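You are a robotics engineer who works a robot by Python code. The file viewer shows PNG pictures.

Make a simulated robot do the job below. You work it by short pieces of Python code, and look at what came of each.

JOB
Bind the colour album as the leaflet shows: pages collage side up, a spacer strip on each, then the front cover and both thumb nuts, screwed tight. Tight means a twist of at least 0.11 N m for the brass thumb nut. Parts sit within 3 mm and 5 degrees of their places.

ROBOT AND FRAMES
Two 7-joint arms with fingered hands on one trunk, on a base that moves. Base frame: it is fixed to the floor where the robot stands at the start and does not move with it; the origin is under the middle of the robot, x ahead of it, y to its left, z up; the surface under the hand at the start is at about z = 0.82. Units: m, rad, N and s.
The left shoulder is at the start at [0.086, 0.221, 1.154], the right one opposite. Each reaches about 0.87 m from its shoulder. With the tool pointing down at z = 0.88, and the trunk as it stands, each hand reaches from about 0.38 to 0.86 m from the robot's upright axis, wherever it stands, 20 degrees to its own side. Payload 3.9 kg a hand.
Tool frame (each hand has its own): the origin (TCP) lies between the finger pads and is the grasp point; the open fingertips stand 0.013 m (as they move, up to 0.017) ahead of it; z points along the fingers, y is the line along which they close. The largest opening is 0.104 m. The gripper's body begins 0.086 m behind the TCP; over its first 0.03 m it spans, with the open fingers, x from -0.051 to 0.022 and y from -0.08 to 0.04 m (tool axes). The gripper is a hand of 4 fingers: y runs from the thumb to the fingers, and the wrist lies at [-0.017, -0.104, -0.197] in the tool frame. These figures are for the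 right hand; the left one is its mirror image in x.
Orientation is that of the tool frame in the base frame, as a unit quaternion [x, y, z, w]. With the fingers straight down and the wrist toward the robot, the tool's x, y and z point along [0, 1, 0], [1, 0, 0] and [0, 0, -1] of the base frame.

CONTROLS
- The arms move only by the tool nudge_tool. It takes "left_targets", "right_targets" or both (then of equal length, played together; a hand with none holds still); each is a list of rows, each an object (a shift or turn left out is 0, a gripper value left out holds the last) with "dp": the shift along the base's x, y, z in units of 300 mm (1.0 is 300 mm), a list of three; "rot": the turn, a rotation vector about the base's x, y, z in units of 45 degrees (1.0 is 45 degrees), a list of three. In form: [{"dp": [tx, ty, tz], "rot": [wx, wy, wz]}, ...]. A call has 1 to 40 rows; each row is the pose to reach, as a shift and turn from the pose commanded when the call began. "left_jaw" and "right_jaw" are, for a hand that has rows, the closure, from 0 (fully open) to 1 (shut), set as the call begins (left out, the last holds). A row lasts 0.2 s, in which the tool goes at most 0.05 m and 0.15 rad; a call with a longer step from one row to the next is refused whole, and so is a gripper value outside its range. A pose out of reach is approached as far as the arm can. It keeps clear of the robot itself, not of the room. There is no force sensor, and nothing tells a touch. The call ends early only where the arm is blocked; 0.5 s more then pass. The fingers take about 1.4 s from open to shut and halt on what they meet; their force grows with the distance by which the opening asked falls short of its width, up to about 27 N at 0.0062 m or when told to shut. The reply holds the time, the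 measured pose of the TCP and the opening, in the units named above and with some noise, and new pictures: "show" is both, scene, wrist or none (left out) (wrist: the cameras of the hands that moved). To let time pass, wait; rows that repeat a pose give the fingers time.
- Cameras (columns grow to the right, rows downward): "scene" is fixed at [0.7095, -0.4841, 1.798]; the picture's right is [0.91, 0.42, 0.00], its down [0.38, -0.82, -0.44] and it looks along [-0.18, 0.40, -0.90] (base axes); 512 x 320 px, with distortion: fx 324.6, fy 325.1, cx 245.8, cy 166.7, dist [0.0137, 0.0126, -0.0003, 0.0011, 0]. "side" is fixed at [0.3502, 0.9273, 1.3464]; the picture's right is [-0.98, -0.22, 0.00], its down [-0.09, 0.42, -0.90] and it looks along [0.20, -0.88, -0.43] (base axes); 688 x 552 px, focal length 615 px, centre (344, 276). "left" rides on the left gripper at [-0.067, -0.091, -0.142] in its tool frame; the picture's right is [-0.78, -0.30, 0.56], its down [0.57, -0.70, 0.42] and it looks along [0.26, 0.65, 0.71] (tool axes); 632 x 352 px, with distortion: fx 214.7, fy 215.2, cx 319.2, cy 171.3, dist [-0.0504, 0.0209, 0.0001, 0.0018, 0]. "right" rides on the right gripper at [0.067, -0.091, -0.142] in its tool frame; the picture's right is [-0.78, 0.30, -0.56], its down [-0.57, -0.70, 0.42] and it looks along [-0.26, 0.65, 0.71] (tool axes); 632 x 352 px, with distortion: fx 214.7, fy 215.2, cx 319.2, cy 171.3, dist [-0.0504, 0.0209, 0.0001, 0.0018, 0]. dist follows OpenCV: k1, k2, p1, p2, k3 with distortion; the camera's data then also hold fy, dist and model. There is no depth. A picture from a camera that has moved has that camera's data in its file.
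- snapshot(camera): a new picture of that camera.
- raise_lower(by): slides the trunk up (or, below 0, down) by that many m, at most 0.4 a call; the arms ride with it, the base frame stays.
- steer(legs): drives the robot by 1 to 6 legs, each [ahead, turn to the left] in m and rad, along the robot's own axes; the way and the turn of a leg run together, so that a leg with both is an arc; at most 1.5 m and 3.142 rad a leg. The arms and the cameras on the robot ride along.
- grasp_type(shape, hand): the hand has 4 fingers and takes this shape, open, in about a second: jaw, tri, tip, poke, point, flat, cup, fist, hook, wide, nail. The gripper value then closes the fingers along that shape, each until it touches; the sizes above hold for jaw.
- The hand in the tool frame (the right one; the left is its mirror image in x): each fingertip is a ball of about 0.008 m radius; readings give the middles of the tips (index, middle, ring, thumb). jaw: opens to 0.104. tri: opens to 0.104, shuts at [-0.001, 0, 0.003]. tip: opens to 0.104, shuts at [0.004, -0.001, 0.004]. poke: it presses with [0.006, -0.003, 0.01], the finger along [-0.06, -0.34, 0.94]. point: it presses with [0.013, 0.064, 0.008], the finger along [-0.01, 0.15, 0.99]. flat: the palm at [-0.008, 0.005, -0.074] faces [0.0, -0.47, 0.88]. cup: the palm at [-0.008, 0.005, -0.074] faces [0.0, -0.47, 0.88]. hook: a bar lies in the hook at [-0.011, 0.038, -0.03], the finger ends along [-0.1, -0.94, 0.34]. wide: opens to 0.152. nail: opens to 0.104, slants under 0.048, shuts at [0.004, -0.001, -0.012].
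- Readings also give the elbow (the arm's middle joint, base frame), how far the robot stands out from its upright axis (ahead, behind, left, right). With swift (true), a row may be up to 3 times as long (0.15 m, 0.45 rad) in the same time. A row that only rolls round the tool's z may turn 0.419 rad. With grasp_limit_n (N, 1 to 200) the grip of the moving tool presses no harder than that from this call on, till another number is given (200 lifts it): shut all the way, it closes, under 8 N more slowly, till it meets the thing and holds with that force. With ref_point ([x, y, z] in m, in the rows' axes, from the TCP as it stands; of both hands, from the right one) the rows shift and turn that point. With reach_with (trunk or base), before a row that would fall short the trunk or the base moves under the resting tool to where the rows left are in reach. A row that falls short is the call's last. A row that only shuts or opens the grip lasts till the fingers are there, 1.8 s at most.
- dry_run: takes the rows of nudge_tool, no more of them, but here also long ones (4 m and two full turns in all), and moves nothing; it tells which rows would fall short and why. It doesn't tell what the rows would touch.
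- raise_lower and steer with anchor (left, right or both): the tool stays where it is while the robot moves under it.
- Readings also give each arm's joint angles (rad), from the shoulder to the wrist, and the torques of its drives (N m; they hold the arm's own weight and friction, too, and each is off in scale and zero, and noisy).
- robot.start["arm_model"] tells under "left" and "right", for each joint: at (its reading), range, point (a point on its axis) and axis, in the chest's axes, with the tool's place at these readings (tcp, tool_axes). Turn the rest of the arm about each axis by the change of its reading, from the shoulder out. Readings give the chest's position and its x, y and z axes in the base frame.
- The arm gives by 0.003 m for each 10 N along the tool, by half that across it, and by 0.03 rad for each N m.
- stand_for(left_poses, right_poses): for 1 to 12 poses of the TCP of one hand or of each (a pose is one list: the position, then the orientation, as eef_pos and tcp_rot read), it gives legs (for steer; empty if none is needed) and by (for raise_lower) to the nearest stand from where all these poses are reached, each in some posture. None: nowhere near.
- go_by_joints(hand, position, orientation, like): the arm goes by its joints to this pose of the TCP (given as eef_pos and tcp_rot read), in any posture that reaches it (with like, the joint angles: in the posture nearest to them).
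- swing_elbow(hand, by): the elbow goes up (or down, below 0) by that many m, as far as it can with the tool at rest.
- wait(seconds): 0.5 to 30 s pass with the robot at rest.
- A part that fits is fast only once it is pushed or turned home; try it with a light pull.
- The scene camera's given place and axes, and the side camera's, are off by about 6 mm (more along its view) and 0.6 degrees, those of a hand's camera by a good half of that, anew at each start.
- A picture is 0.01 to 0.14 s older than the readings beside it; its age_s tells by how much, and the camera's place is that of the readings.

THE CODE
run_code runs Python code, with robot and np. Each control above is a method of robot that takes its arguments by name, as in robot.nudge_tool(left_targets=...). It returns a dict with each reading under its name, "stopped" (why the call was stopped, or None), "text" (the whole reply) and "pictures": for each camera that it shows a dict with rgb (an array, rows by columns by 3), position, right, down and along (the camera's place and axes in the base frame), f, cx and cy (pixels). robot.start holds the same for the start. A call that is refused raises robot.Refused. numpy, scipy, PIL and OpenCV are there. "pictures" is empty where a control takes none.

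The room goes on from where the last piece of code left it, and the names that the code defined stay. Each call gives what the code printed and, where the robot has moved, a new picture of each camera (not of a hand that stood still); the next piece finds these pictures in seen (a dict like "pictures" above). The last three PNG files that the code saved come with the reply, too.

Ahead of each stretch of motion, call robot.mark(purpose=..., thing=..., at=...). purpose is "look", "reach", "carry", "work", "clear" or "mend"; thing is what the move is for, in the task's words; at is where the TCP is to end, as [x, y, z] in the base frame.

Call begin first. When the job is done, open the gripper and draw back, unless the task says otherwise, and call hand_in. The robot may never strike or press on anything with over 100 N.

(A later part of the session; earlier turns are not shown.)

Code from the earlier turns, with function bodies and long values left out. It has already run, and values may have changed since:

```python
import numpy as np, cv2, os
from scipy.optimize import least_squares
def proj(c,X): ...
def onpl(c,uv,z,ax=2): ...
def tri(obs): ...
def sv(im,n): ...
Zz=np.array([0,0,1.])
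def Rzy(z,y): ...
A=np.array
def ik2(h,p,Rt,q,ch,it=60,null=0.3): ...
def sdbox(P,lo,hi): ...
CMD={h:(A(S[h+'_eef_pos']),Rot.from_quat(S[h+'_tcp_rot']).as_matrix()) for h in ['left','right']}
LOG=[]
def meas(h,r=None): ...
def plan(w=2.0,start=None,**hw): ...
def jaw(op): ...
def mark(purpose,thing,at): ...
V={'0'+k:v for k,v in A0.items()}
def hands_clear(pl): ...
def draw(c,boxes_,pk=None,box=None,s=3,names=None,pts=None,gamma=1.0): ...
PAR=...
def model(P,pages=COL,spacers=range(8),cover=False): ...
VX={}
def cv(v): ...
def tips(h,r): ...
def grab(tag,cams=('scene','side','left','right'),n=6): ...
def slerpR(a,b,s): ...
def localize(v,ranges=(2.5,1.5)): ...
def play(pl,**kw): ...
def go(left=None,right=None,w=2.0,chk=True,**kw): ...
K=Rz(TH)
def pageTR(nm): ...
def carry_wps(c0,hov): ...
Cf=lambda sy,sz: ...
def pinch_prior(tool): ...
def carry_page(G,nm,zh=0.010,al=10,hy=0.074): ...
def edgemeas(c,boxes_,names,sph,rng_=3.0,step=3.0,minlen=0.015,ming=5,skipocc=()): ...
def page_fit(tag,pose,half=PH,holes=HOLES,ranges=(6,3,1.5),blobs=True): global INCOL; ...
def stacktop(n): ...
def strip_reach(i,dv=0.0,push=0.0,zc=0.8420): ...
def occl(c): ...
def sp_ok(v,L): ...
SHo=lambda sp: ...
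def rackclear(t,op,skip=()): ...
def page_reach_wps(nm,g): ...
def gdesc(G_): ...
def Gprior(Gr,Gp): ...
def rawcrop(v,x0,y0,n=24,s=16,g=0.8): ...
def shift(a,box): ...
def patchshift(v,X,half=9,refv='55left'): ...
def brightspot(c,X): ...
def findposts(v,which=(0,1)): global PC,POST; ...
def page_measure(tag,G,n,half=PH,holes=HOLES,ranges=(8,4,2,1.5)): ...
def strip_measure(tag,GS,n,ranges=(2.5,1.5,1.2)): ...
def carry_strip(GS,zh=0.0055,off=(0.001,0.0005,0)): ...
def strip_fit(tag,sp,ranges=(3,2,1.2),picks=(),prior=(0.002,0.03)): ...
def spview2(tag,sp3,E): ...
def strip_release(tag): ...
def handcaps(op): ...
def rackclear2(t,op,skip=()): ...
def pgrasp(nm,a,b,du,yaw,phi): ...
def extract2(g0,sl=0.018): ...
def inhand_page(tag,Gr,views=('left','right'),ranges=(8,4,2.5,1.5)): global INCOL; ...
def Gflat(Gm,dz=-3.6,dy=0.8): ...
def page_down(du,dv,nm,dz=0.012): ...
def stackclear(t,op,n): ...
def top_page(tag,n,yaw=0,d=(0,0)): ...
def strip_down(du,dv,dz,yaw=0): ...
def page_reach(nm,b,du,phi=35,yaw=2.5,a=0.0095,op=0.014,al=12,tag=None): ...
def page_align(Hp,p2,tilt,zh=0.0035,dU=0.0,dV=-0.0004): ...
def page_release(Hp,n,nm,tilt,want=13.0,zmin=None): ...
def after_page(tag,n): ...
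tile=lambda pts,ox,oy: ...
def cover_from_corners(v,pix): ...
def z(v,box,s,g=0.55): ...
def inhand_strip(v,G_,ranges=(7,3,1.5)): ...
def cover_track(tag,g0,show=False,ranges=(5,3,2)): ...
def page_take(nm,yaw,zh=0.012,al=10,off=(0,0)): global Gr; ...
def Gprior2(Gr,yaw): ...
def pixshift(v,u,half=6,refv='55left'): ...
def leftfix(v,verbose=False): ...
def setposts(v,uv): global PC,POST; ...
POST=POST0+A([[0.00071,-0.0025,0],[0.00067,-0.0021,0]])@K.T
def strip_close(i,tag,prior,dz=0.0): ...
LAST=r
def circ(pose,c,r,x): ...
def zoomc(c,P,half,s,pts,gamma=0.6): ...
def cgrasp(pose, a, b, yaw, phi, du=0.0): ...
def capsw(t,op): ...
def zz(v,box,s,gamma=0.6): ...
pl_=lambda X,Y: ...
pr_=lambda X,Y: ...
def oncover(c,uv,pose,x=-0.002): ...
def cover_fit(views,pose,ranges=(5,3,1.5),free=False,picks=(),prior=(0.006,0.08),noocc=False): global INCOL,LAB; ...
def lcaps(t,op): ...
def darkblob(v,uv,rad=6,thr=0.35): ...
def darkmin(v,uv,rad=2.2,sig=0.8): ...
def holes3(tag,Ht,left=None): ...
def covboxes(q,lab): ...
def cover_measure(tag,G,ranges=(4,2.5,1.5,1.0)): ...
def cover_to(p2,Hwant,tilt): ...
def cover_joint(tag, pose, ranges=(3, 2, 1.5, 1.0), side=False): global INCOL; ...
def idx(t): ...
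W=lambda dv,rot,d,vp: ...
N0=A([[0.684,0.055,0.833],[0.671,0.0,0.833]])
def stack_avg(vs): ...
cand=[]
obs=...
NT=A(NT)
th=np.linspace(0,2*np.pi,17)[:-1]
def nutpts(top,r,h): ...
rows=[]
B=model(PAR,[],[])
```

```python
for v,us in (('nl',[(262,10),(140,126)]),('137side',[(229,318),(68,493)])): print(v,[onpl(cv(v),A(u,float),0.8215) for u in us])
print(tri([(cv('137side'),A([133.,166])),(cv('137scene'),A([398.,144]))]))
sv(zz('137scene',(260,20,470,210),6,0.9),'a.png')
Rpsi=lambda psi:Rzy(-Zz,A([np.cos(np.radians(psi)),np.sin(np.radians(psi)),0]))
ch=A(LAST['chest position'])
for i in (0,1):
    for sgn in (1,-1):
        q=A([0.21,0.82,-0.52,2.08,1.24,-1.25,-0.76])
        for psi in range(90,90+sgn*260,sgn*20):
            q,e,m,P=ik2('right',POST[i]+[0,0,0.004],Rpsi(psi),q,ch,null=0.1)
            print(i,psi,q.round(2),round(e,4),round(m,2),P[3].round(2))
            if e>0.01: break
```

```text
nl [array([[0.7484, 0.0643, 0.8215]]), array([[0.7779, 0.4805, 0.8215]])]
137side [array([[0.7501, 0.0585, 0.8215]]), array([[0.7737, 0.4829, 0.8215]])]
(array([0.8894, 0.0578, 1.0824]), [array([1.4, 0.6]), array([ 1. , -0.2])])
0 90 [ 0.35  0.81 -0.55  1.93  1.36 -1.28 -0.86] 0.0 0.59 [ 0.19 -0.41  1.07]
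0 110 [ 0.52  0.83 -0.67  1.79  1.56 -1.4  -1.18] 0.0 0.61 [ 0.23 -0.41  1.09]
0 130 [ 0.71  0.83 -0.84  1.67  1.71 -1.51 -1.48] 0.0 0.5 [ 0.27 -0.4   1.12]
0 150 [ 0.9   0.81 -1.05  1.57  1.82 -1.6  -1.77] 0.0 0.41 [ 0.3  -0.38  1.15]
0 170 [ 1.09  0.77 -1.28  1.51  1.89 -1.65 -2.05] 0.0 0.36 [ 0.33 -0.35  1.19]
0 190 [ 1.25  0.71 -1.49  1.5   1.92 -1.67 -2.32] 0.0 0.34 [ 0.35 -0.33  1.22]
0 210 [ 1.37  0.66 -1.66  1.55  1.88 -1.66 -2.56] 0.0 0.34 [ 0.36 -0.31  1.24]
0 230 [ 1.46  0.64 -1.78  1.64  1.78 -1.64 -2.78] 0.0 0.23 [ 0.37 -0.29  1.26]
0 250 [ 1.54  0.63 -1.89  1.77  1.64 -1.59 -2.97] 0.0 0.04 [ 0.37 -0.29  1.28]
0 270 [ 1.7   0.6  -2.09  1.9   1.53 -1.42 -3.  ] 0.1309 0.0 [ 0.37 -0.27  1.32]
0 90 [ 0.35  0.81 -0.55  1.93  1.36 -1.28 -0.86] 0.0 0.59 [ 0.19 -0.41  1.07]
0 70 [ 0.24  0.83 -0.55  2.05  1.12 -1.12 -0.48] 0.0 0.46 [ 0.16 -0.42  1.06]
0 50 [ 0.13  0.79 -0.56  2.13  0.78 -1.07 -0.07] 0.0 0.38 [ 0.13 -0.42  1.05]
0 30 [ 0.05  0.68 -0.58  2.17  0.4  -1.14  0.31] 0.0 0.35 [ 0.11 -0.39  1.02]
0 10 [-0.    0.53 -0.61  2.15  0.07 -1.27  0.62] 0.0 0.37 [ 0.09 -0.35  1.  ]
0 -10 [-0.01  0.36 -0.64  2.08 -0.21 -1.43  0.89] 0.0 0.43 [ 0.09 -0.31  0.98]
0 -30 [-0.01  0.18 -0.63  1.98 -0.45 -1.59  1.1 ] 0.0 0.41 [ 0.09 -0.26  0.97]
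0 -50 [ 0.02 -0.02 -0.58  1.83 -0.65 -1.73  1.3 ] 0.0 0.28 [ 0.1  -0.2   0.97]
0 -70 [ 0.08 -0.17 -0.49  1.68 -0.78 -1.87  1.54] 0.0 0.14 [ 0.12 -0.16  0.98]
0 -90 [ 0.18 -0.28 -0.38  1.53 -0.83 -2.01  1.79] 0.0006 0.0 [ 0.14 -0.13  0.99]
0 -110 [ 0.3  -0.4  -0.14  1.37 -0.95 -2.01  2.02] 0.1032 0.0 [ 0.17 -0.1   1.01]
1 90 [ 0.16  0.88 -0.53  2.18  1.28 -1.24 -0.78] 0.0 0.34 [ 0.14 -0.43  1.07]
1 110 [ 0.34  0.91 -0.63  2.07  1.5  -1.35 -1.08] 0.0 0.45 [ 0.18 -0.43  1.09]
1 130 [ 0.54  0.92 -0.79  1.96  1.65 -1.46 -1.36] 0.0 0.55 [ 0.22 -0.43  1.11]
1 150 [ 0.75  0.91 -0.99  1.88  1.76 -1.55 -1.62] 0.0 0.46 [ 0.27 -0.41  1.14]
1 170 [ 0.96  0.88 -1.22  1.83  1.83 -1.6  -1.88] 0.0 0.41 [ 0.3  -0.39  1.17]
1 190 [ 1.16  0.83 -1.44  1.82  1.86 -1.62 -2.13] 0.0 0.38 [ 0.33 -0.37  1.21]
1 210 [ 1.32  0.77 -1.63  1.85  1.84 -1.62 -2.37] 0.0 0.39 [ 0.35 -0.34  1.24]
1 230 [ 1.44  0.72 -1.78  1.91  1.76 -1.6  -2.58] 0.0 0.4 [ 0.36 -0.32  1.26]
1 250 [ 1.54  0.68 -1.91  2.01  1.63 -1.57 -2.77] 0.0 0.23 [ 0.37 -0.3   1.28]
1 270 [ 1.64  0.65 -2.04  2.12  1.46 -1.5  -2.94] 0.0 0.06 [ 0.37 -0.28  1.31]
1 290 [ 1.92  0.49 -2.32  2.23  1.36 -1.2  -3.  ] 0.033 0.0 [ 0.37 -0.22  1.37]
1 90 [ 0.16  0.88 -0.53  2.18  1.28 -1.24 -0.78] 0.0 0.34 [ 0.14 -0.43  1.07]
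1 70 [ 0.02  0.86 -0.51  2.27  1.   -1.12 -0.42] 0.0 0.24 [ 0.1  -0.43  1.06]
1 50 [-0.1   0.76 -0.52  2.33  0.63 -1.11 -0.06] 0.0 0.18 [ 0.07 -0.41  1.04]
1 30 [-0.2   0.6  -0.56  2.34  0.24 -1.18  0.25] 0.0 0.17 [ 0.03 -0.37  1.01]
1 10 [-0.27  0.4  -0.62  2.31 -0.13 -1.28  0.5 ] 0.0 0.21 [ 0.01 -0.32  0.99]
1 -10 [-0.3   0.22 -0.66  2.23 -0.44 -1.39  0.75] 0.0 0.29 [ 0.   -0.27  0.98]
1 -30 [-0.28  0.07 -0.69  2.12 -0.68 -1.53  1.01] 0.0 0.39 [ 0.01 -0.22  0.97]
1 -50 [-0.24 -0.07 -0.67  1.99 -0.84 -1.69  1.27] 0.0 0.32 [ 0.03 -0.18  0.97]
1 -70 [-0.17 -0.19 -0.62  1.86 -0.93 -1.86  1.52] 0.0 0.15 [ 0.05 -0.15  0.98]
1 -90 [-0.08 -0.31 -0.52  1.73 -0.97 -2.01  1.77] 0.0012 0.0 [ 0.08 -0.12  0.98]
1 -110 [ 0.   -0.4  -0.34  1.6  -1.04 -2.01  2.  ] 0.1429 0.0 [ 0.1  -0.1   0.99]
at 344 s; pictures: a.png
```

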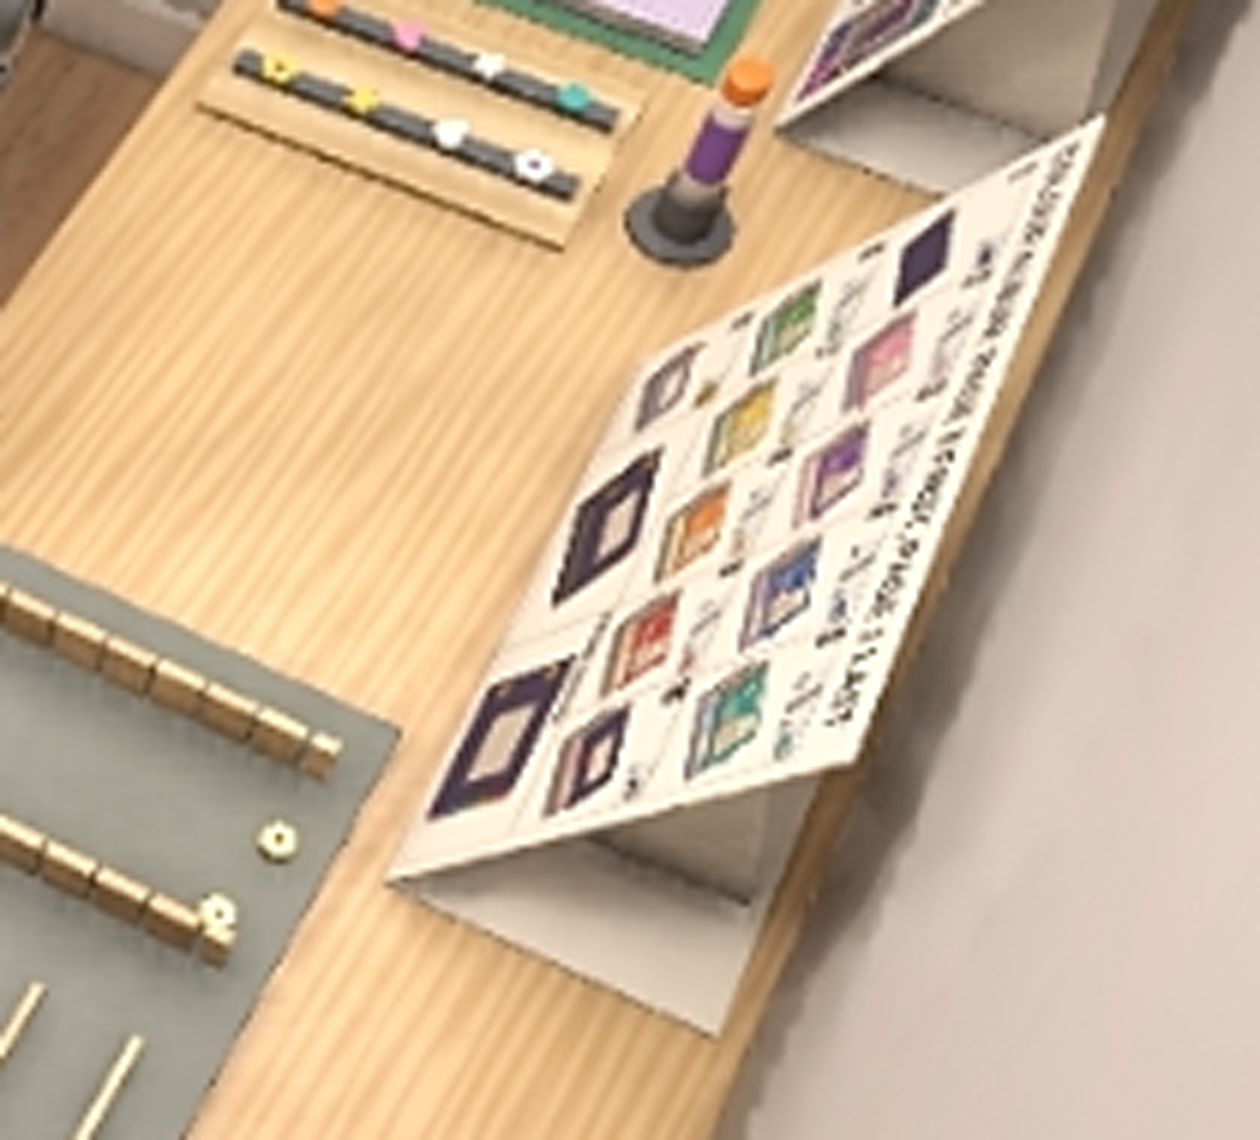

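```python
ZM=0.8277
def railclear(t,op):
    P,r_=capsw(t,op); c=B['rackR'][0]; L_=(P-c)@K
    d=np.minimum(sdbox(L_,[-0.146,-0.005,-0.015],[0.146,0.005,0.016]),sdbox(L_,[-0.146,0.128,-0.015],[0.146,0.139,0.016]))
    lf=((0.747+0.54*(P[:,2]-0.8215)-P[:,0])*0.88)
    return round(float((d-r_).min()*1e3),1),round(float((lf-r_).min()*1e3),1)
def nutgrasp(c,psi,zt=None):
    R=Rpsi(psi); p=A([c[0],c[1],0])-R@A([-0.001,0.0015,0]); p[2]=ZM+0.008+0.0042 if zt is None else zt; return (p,R)
for i in (0,1):
    for psi in (-20,-10,0,10,20,30,45):
        g=nutgrasp(NT[i],psi); print(i,psi,railclear(g,0.03),railclear(g,0.026),[np.round(x,2) for x in ik2('right',*g,[0.8,0.2,-0.6,1.0,0.3,-1.2,0.3],ch)[:3]])
```

```text
0 -20 (27.1, 31.3) (27.5, 32.4) [array([ 0.99, -0.05, -1.07,  0.71,  0.22, -1.17,  1.47]), np.float64(0.0), np.float64(0.35)]
0 -10 (32.8, 27.9) (33.0, 29.2) [array([ 0.93,  0.  , -1.  ,  0.82,  0.18, -1.11,  1.28]), np.float64(0.0), np.float64(0.41)]
0 0 (32.4, 25.8) (31.9, 27.0) [array([ 0.88,  0.04, -0.96,  0.9 ,  0.19, -1.04,  1.08]), np.float64(0.0), np.float64(0.45)]
0 10 (28.4, 24.9) (28.1, 26.1) [array([ 0.85,  0.07, -0.91,  0.95,  0.25, -0.96,  0.87]), np.float64(0.0), np.float64(0.48)]
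0 20 (22.7, 25.3) (22.4, 26.4) [array([ 0.84,  0.1 , -0.87,  0.97,  0.35, -0.9 ,  0.62]), np.float64(0.0), np.float64(0.5)]
0 30 (16.9, 26.9) (16.9, 28.0) [array([ 0.84,  0.11, -0.83,  0.97,  0.49, -0.86,  0.36]), np.float64(0.0), np.float64(0.51)]
0 45 (9.2, 30.0) (10.0, 31.3) [array([ 0.89,  0.12, -0.79,  0.92,  0.75, -0.85, -0.06]), np.float64(0.0), np.float64(0.52)]
1 -20 (-4.1, 43.7) (-4.9, 44.8) [array([ 0.77,  0.07, -0.86,  1.01,  0.01, -1.27,  1.34]), np.float64(0.0), np.float64(0.47)]
1 -10 (-0.0, 40.3) (-1.1, 41.5) [array([ 0.73,  0.11, -0.83,  1.09,  0.03, -1.18,  1.15]), np.float64(0.0), np.float64(0.51)]
1 0 (3.9, 38.2) (2.7, 39.4) [array([ 0.7 ,  0.14, -0.8 ,  1.14,  0.09, -1.1 ,  0.95]), np.float64(0.0), np.float64(0.54)]
1 10 (2.8, 37.3) (3.3, 38.5) [array([ 0.68,  0.17, -0.77,  1.17,  0.17, -1.03,  0.74]), np.float64(0.0), np.float64(0.57)]
1 20 (-2.8, 37.6) (-2.0, 38.8) [array([ 0.67,  0.19, -0.74,  1.19,  0.29, -0.98,  0.5 ]), np.float64(0.0), np.float64(0.59)]
1 30 (-7.7, 39.3) (-6.8, 40.4) [array([ 0.68,  0.2 , -0.71,  1.19,  0.44, -0.95,  0.26]), np.float64(0.0), np.float64(0.6)]
1 45 (-13.8, 42.4) (-12.3, 43.6) [array([ 0.73,  0.22, -0.67,  1.15,  0.7 , -0.94, -0.13]), np.float64(0.0), np.float64(0.63)]
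at 344 s; pictures: none, as the robot has not moved
```

```python
g=nutgrasp(NT[0],20); c0=CMD['right']; hv=(g[0]+[0,0,0.017],g[1])
Rw=[(c0[0]+[0.02,0.0,0.05],slerpR(c0[1],g[1],0.12)),(c0[0]*0.3+g[0]*0.7+[0,0,0.085],slerpR(c0[1],g[1],0.8)),(g[0]+[-0.005,-0.005,0.055],g[1],0.03),(*hv,0.014)]
pl=plan(right=Rw); print(len(pl['right']),hands_clear(pl).min(),min(stackclear(t,0.03,9) for t in pl['right']),min(railclear(t,0.03)[0] for t in pl['right']),min(railclear(t,0.03)[1] for t in pl['right']))
mark('reach','brass thumb nut',g[0]); go(right=Rw,rjaw=jaw(0.030)); print(LAST['right_fingertips'])
grab('138',('right','side'),6); print(localize('138right')*1e3)
Bm=model(PAR,[],[])
sv(np.hstack([draw(cv('138right'),{k:Bm[k] for k in ('mat','rackR')},None,box=(230,130,400,300),s=5,pts=np.r_[NT,tips('right',LAST)],gamma=0.7),draw(cv('138side'),{},None,box=(220,250,305,335),s=10,pts=np.r_[NT,tips('right',LAST)],gamma=0.7)]),'a.png')
```

```text
20 0.1 17.4 23.9 33.3
right t=348.5 p [0.6832 0.0555 0.8562] err mm [ 0.5  0.3 -0.7] mrad [ 4.  2. -8.] open 0.0288 q [ 0.97  0.25 -1.15  1.08  0.54 -0.88  0.83] chz 1.2576 
[[0.0085, 0.0236, 0.0037], [-0.0115, 0.0236, 0.0047], [-0.0304, -0.0063, -0.0536], [0.0, -0.0225, 0.003]]
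[-0.2805  0.1994 -0.0257 -0.2444 -0.3862 -0.3015]
at 349 s; pictures: scene, right, side, a.png
```

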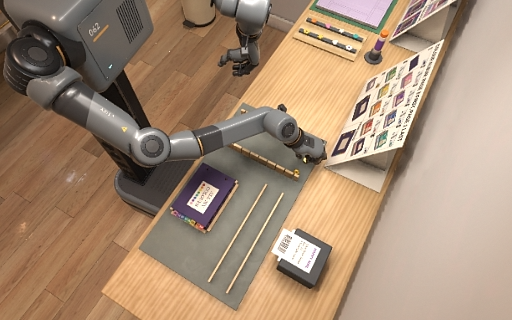

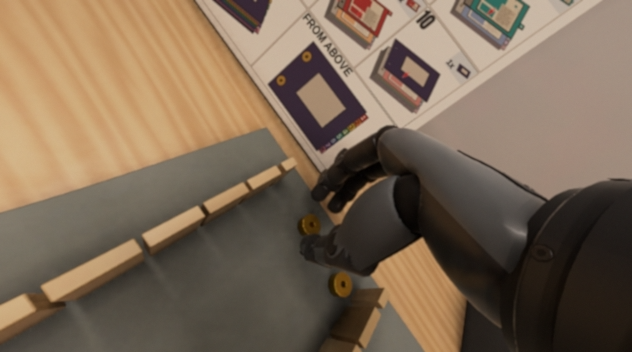

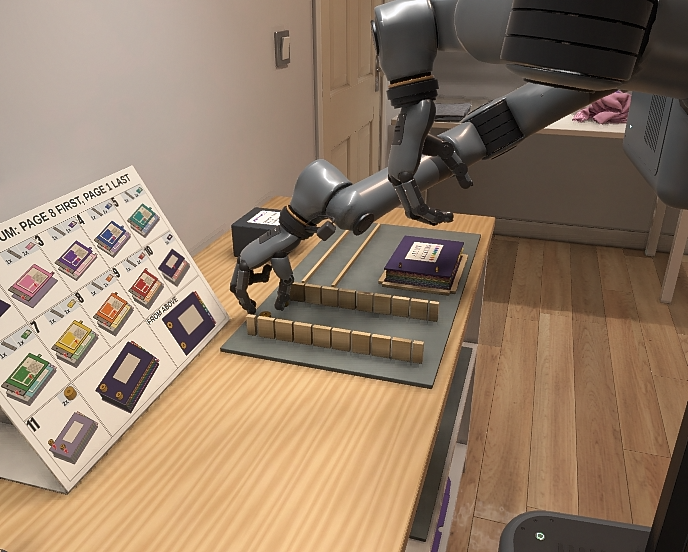

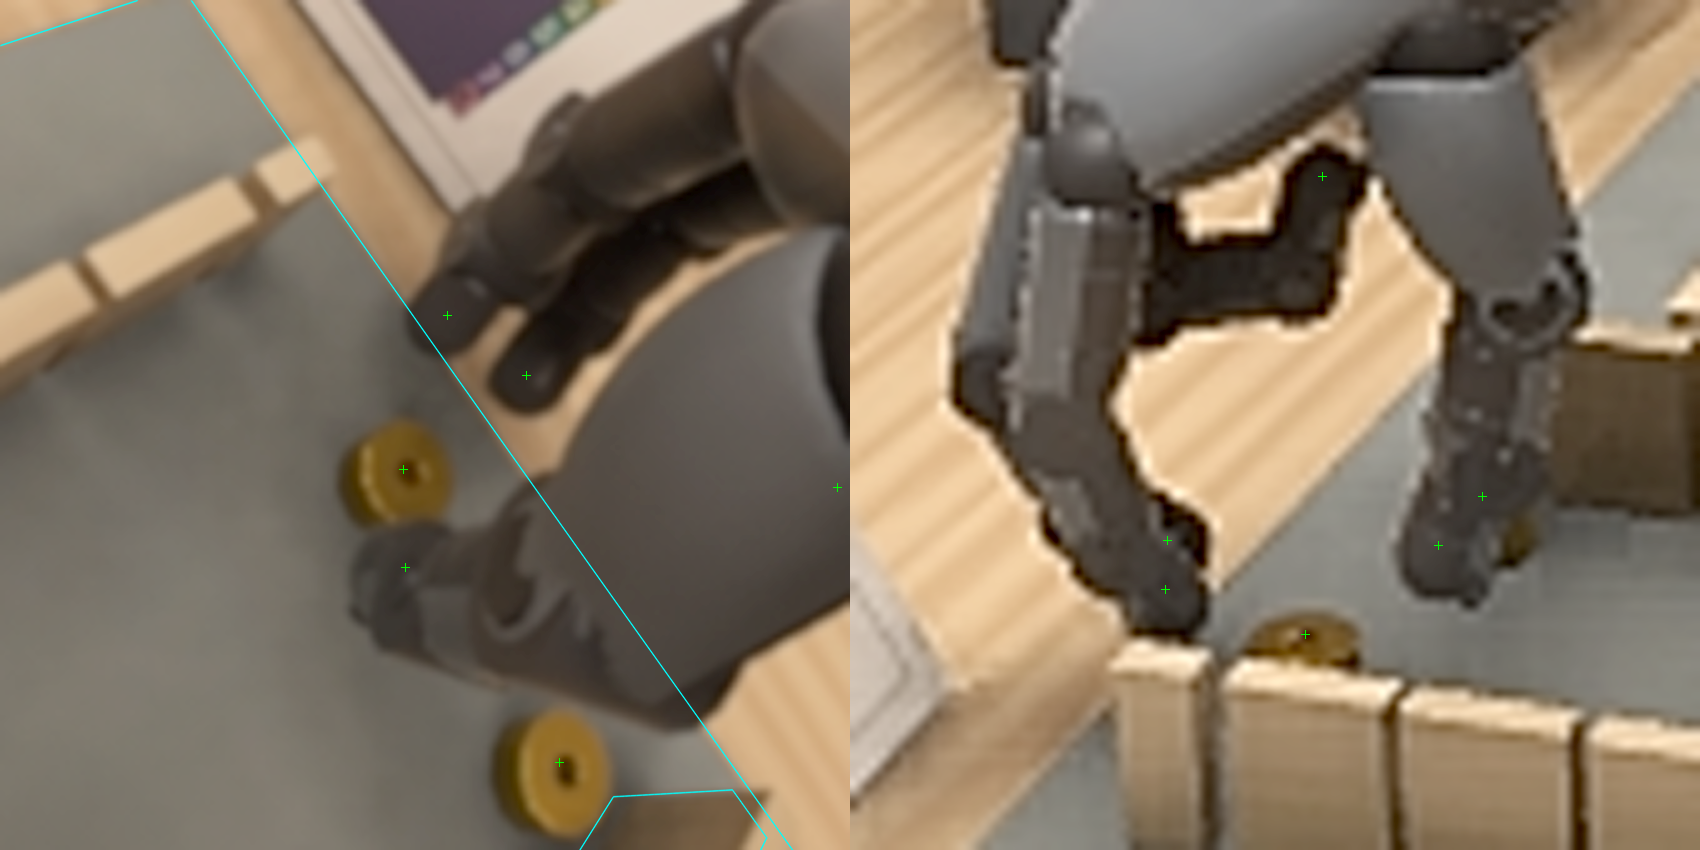

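```python
o2=[dict(obs[0]),dict(obs[1])]
o2[0]['138right']=A([230+411/5-0.5,130+471/5-0.5]); o2[1]['138right']=A([230+566/5-0.5,130+772/5-0.5])
NT2=[]
for o in o2:
    s=least_squares(lambda P:np.concatenate([(proj(cv(v),P)[0]-u)*(1 if v!='137scene' else 0.7) for v,u in o.items()]),N0[0],x_scale=0.001); NT2.append(s.x); print(s.x,s.fun.round(1))
NT2=A(NT2)
print([onpl(cv('138right'),o['138right'],0.8377) for o in o2])
P_=[onpl(cv('138right'),o['138right'],0.8377)[0] for o in o2]
sv(np.vstack([np.hstack([zoomc(cv('138right'),NT2[i],20,20,None,0.6) for i in (0,1)]),np.hstack([zoomc(cv('138right'),NT2[i],20,20,nutpts(P_[i],0.01,0.01),0.6) for i in (0,1)])]),'a.png')
```

```text
[0.6844 0.0542 0.8378] [-0.1 -0.3  0.2 -0.1 -0.  -0.7  0.   0.1 -0.6  0. ]
[ 0.6696 -0.0018  0.8381] [ 0.4 -0.2  0.2  0.2  0.5 -0.7 -0.1 -0.2 -0.3 -0.6]
[array([[0.685 , 0.0538, 0.8377]]), array([[ 0.6696, -0.0025,  0.8377]])]
at 349 s; pictures: a.png
```

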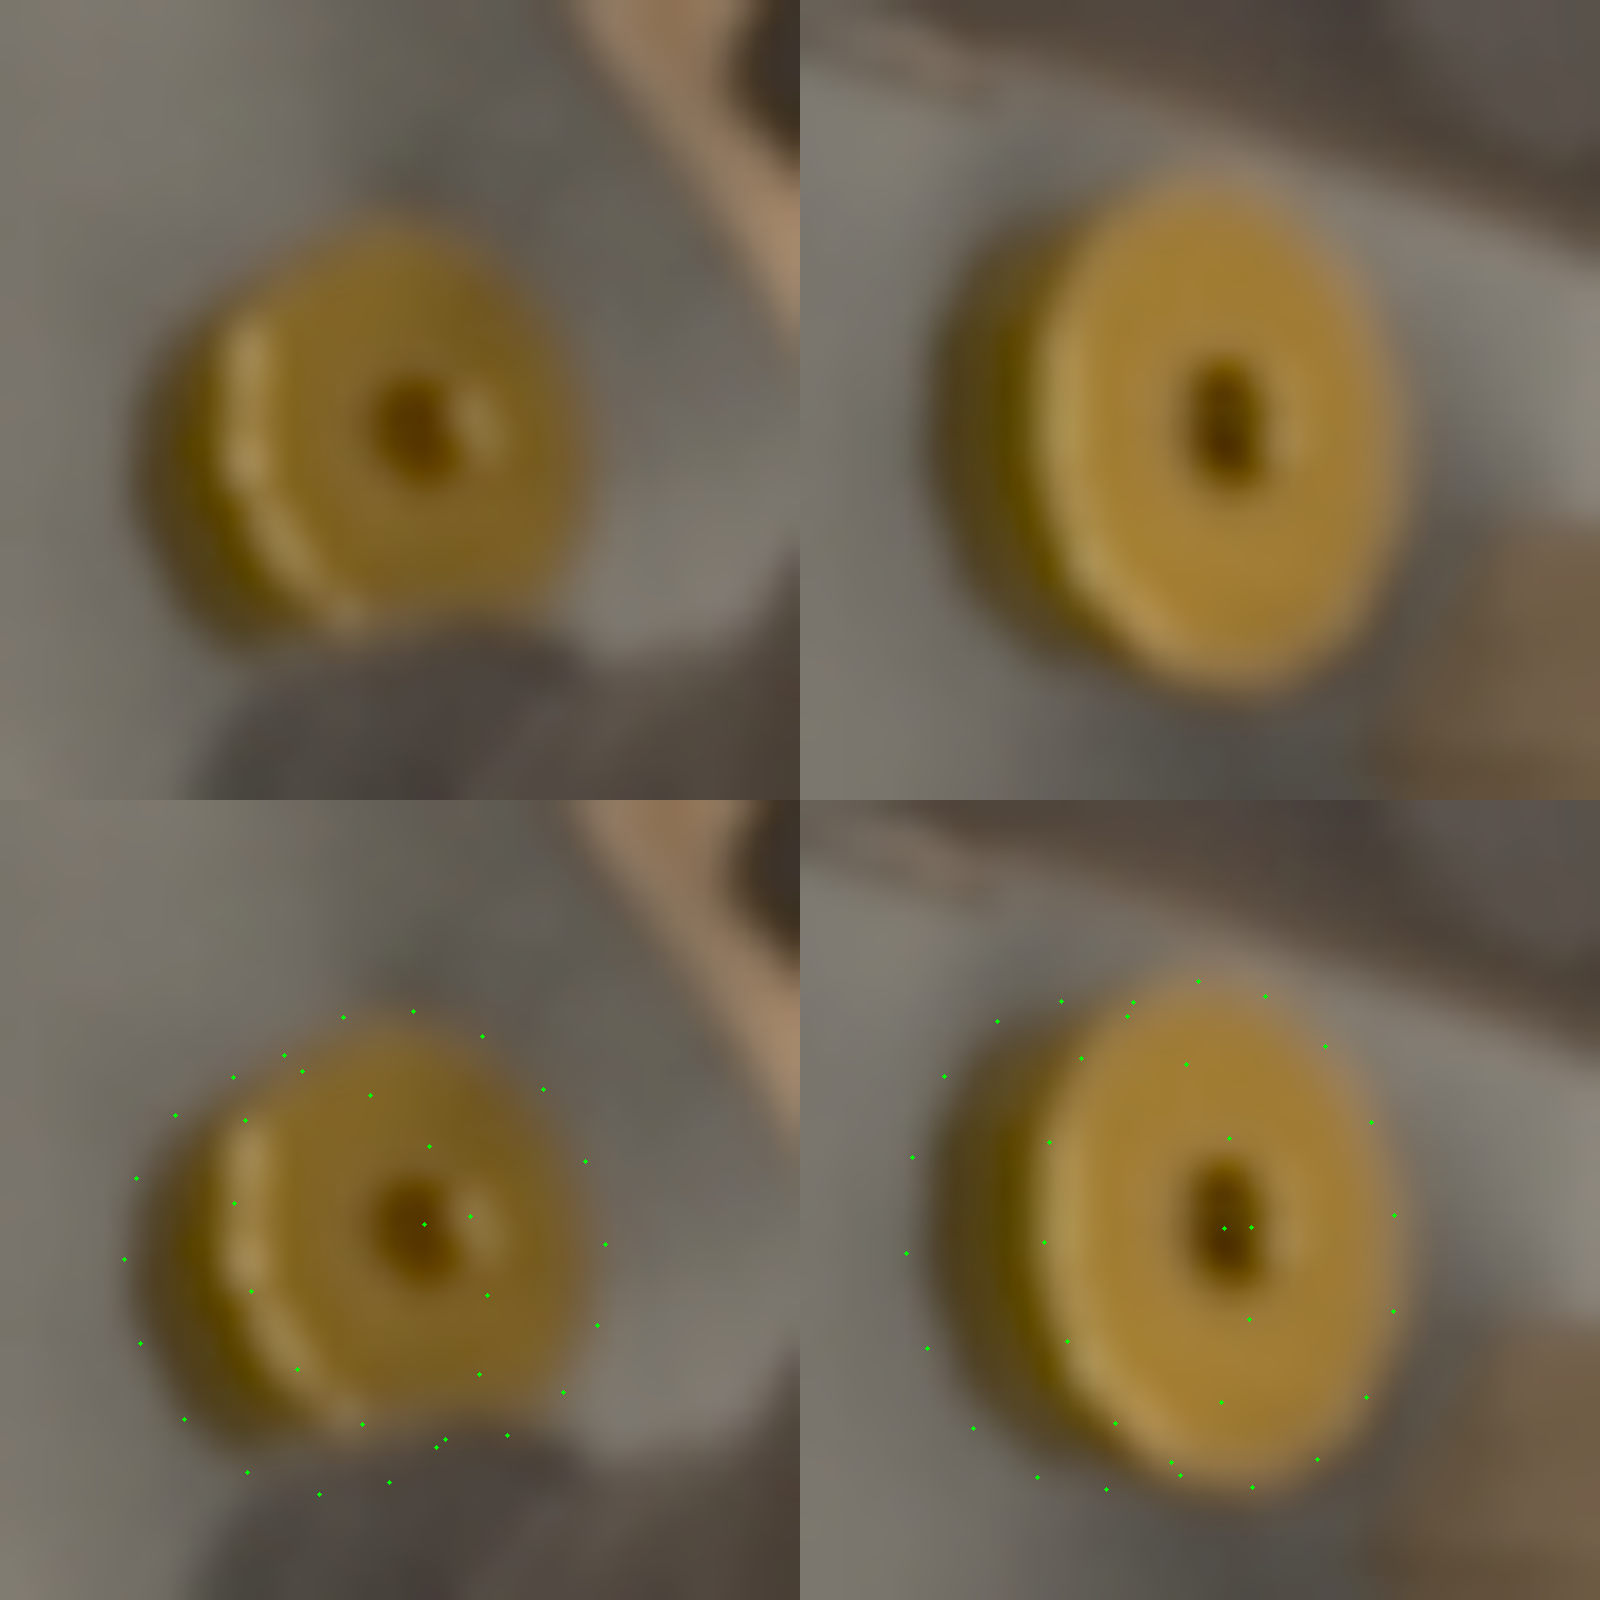

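```python
NT=A([[0.6848,0.0540,0.8377],[0.6696,-0.0022,0.8377]])
eR=meas('right')[0]-CMD['right'][0]; g=nutgrasp(NT[0],20,0.8400); g=(g[0]-0.5*eR*[1,1,0],g[1])
mark('reach','brass thumb nut',g[0]); go(right=[(g[0]+0.006*Zz,g[1],0.007),(*g,0.003)],w=1)
print(((tips('right',LAST)-NT[0])@g[1]*1e3).round(1).tolist(),LAST['right_joint torques'])
play({'right':[CMD['right']]*2},rjaw=1.0,grasp_limit_n=6)
print(((tips('right',LAST)-NT[0])@g[1]*1e3).round(1).tolist(),LAST['right_fingertips'],LAST['right_joint torques'])
grab('139',('right','side'),6); print(localize('139right')*1e3)
sv(np.hstack([zoomc(cv('139right'),NT[0],35,12,np.r_[nutpts(NT[0],0.01,0.01),tips('right',LAST)],0.55),zoomc(cv('139side'),NT[0],35,12,np.r_[NT,tips('right',LAST)],0.6)]),'a.png')
```

```text
right t=349.7 p [0.6812 0.0544 0.8422] err mm [-1.6  0.1  2.2] mrad [ 4.  2. -8.] open 0.0291 q [ 0.96  0.22 -1.16  1.02  0.53 -0.84  0.82] chz 1.2568 
[[9.9, 20.4, -0.8], [-10.1, 20.3, 0.3], [-29.0, -9.8, -58.0], [2.0, -27.8, -1.8]] [18.5, 0.76, 3.35, 2.92, -0.74, 0.36, -0.08]
right t=350.7 p [0.6831 0.0544 0.8426] err mm [0.3 0.1 2.6] mrad [ 4.  2. -6.] open 0.0084 q [ 0.96  0.23 -1.16  1.02  0.53 -0.84  0.82] chz 1.2565 
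[[9.0, 9.1, -0.7], [-10.0, 10.8, -0.8], [-29.6, -7.9, -58.4], [1.5, -20.7, -1.6]] [[0.0081, 0.0105, 0.0042], [-0.0109, 0.0123, 0.004], [-0.0304, -0.0063, -0.0536], [0.0004, -0.0192, 0.0033]] [17.55, 1.74, 3.62, 3.47, -0.84, 0.28, 0.01]
[ 0.5553 -0.3968  0.0176  0.4855  0.6468 -0.6487]
at 351 s; pictures: scene, right, side, a.png
```

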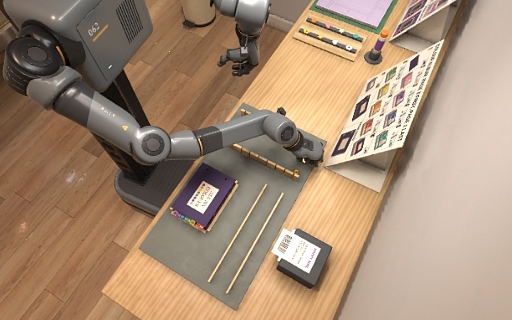

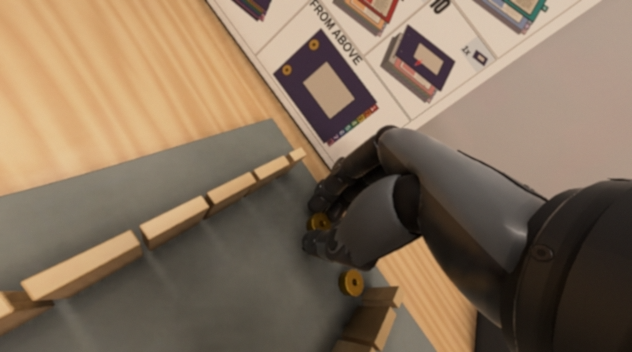

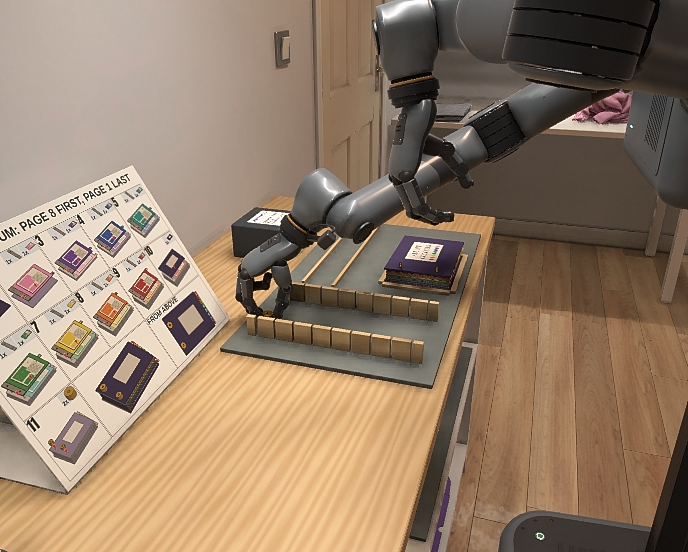

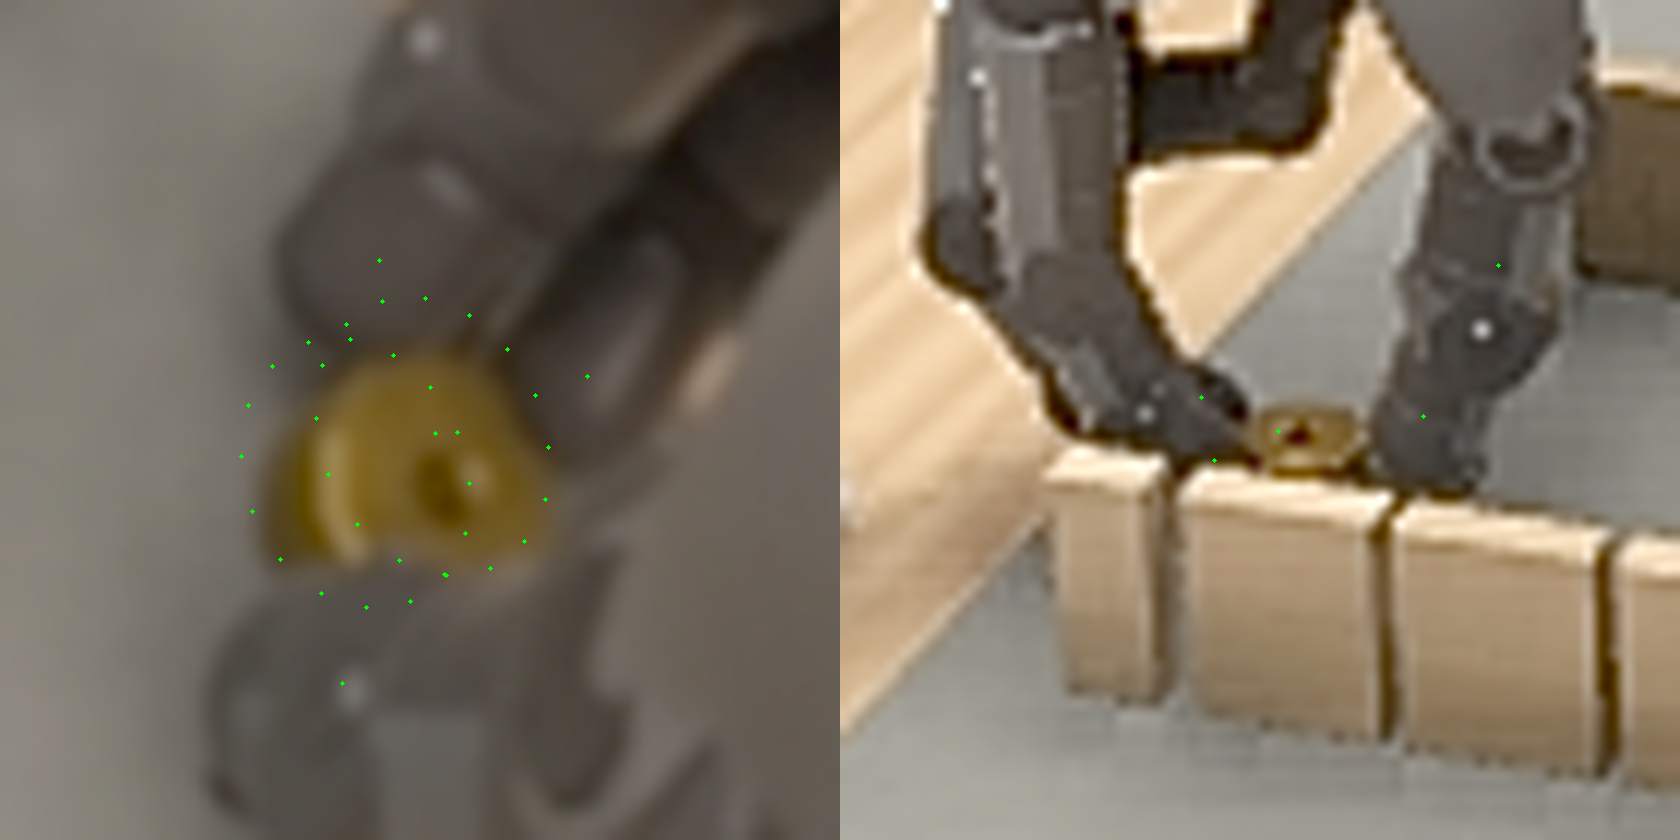

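```python
c0=CMD['right']; mark('carry','brass thumb nut',c0[0]+0.012*Zz)
go(right=[(c0[0]+0.012*Zz,c0[1],0.005)],w=1); print(LAST['right_fingertips'],LAST['right_joint torques'])
grab('140',('right','side'),6); print(localize('140right')*1e3)
nu=meas('right')[0]+meas('right')[1]@A([-0.001,-0.0025,0.005])
sv(np.hstack([zoomc(cv('139right'),V['139right']['tool'][0],35,9,None,0.55),zoomc(cv('140right'),V['140right']['tool'][0],35,9,None,0.55),zoomc(cv('140side'),nu,26,12,None,0.6)[:630] if False else cv2.resize(zoomc(cv('140side'),nu,26,12,None,0.6),(630,630))]),'a.png')
```

```text
right t=351.8 p [0.6829 0.0536 0.8504] err mm [ 0.1 -0.7 -1.6] mrad [ 4.  2. -8.] open 0.0014 q [ 0.97  0.26 -1.17  1.06  0.55 -0.86  0.84] chz 1.2575 
[[0.0073, 0.0051, 0.003], [-0.0115, 0.0103, 0.005], [-0.0295, -0.0068, -0.0593], [-0.0008, -0.0134, 0.0026]] [20.85, 1.67, 5.24, 3.71, -1.08, 0.41, -0.03]
[-0.0393  0.028  -0.0027 -0.0242 -0.0725 -0.3606]
at 352 s; pictures: scene, right, side, a.png
```

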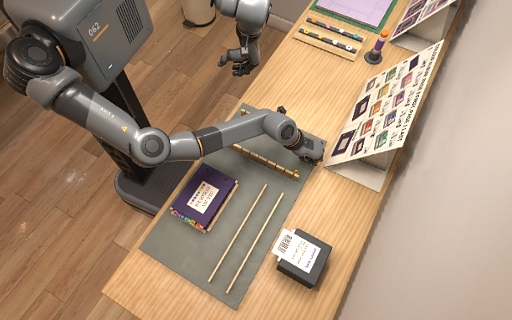

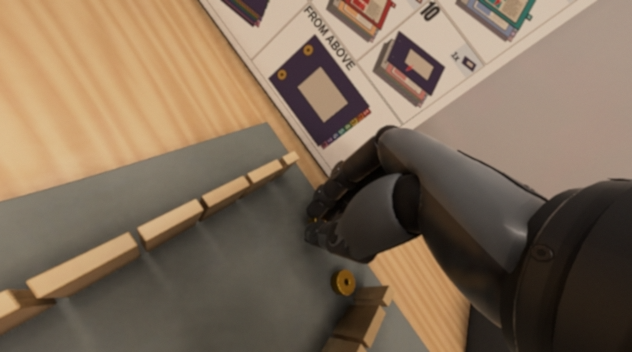

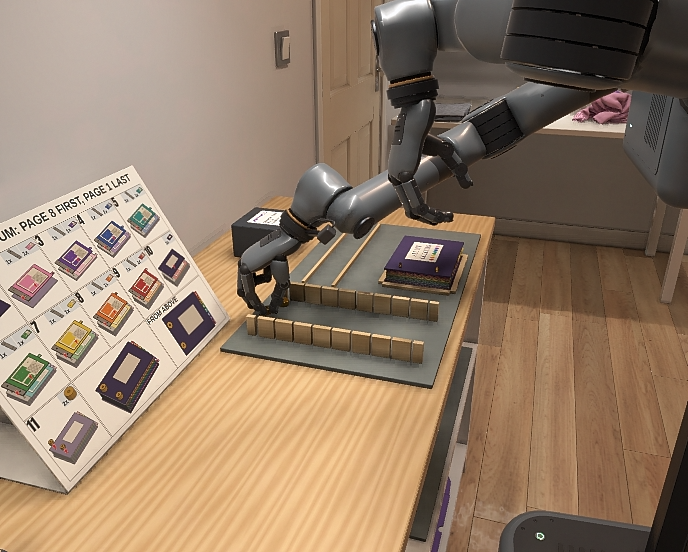

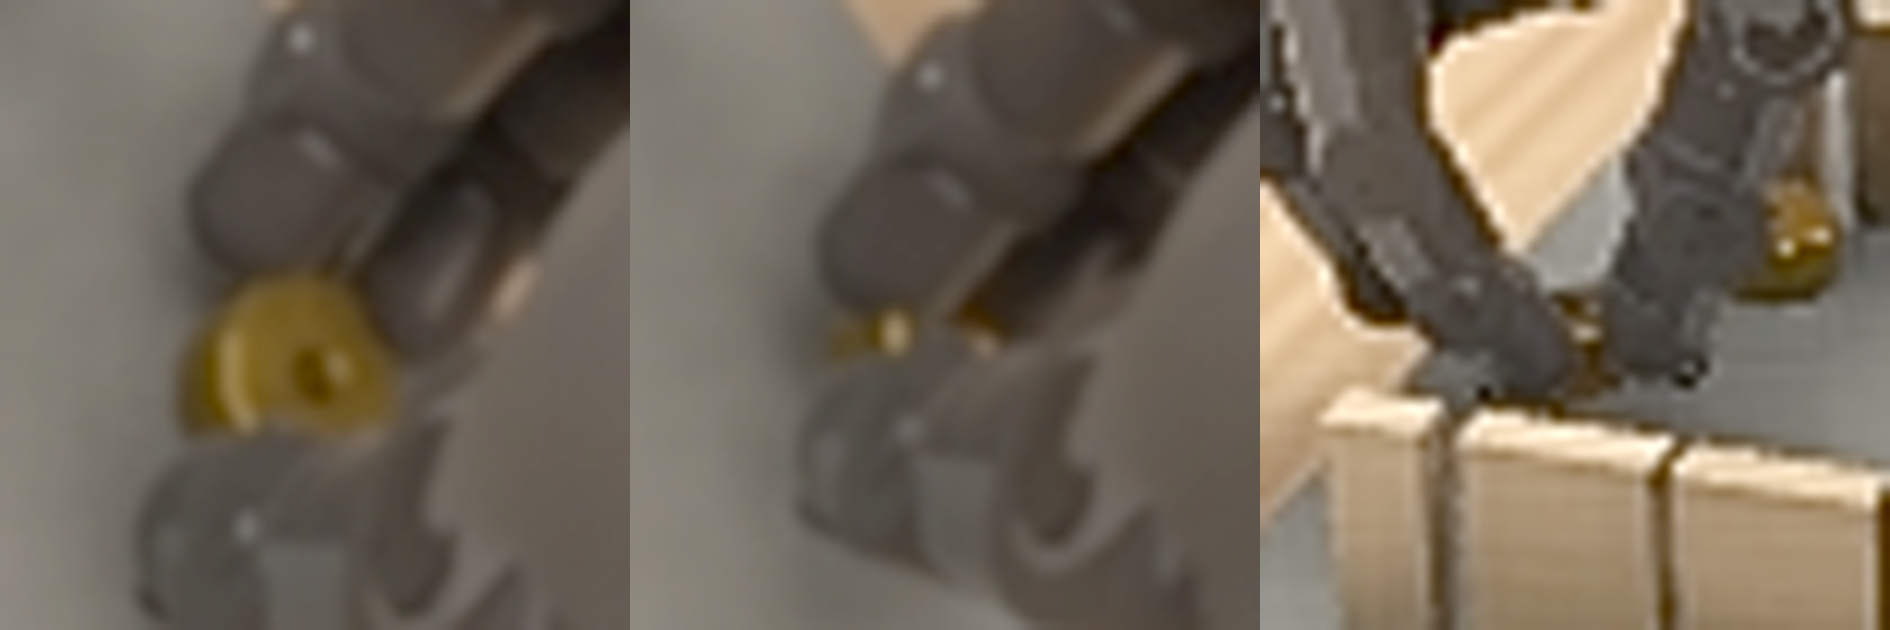

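```python
grab('141',('right','side','scene'),12); VX['141right']=VX['140right']
T=tips('right',LAST)[[0,1,3]]
nm=A([*(V['139right']['tool'][0]+V['139right']['tool'][1]@A([-0.001,-0.0025,0]))[:2],0.8377])
sv(np.vstack([np.hstack([zoomc(cv('141right'),nm,25,12,None,0.45),zoomc(cv('141side'),nm,15,20,None,0.5),zoomc(cv('141scene'),nm,15,20,None,0.6)]),np.hstack([zoomc(cv('141right'),nm,25,12,np.r_[nutpts(nm,0.01,0.01),T],0.45),zoomc(cv('141side'),nm,15,20,np.r_[nutpts(nm,0.01,0.01),T],0.5),zoomc(cv('141scene'),nm,15,20,np.r_[nutpts(nm,0.01,0.01),T],0.6)])]),'a.png')
```

```text
at 352 s; pictures: a.png
```

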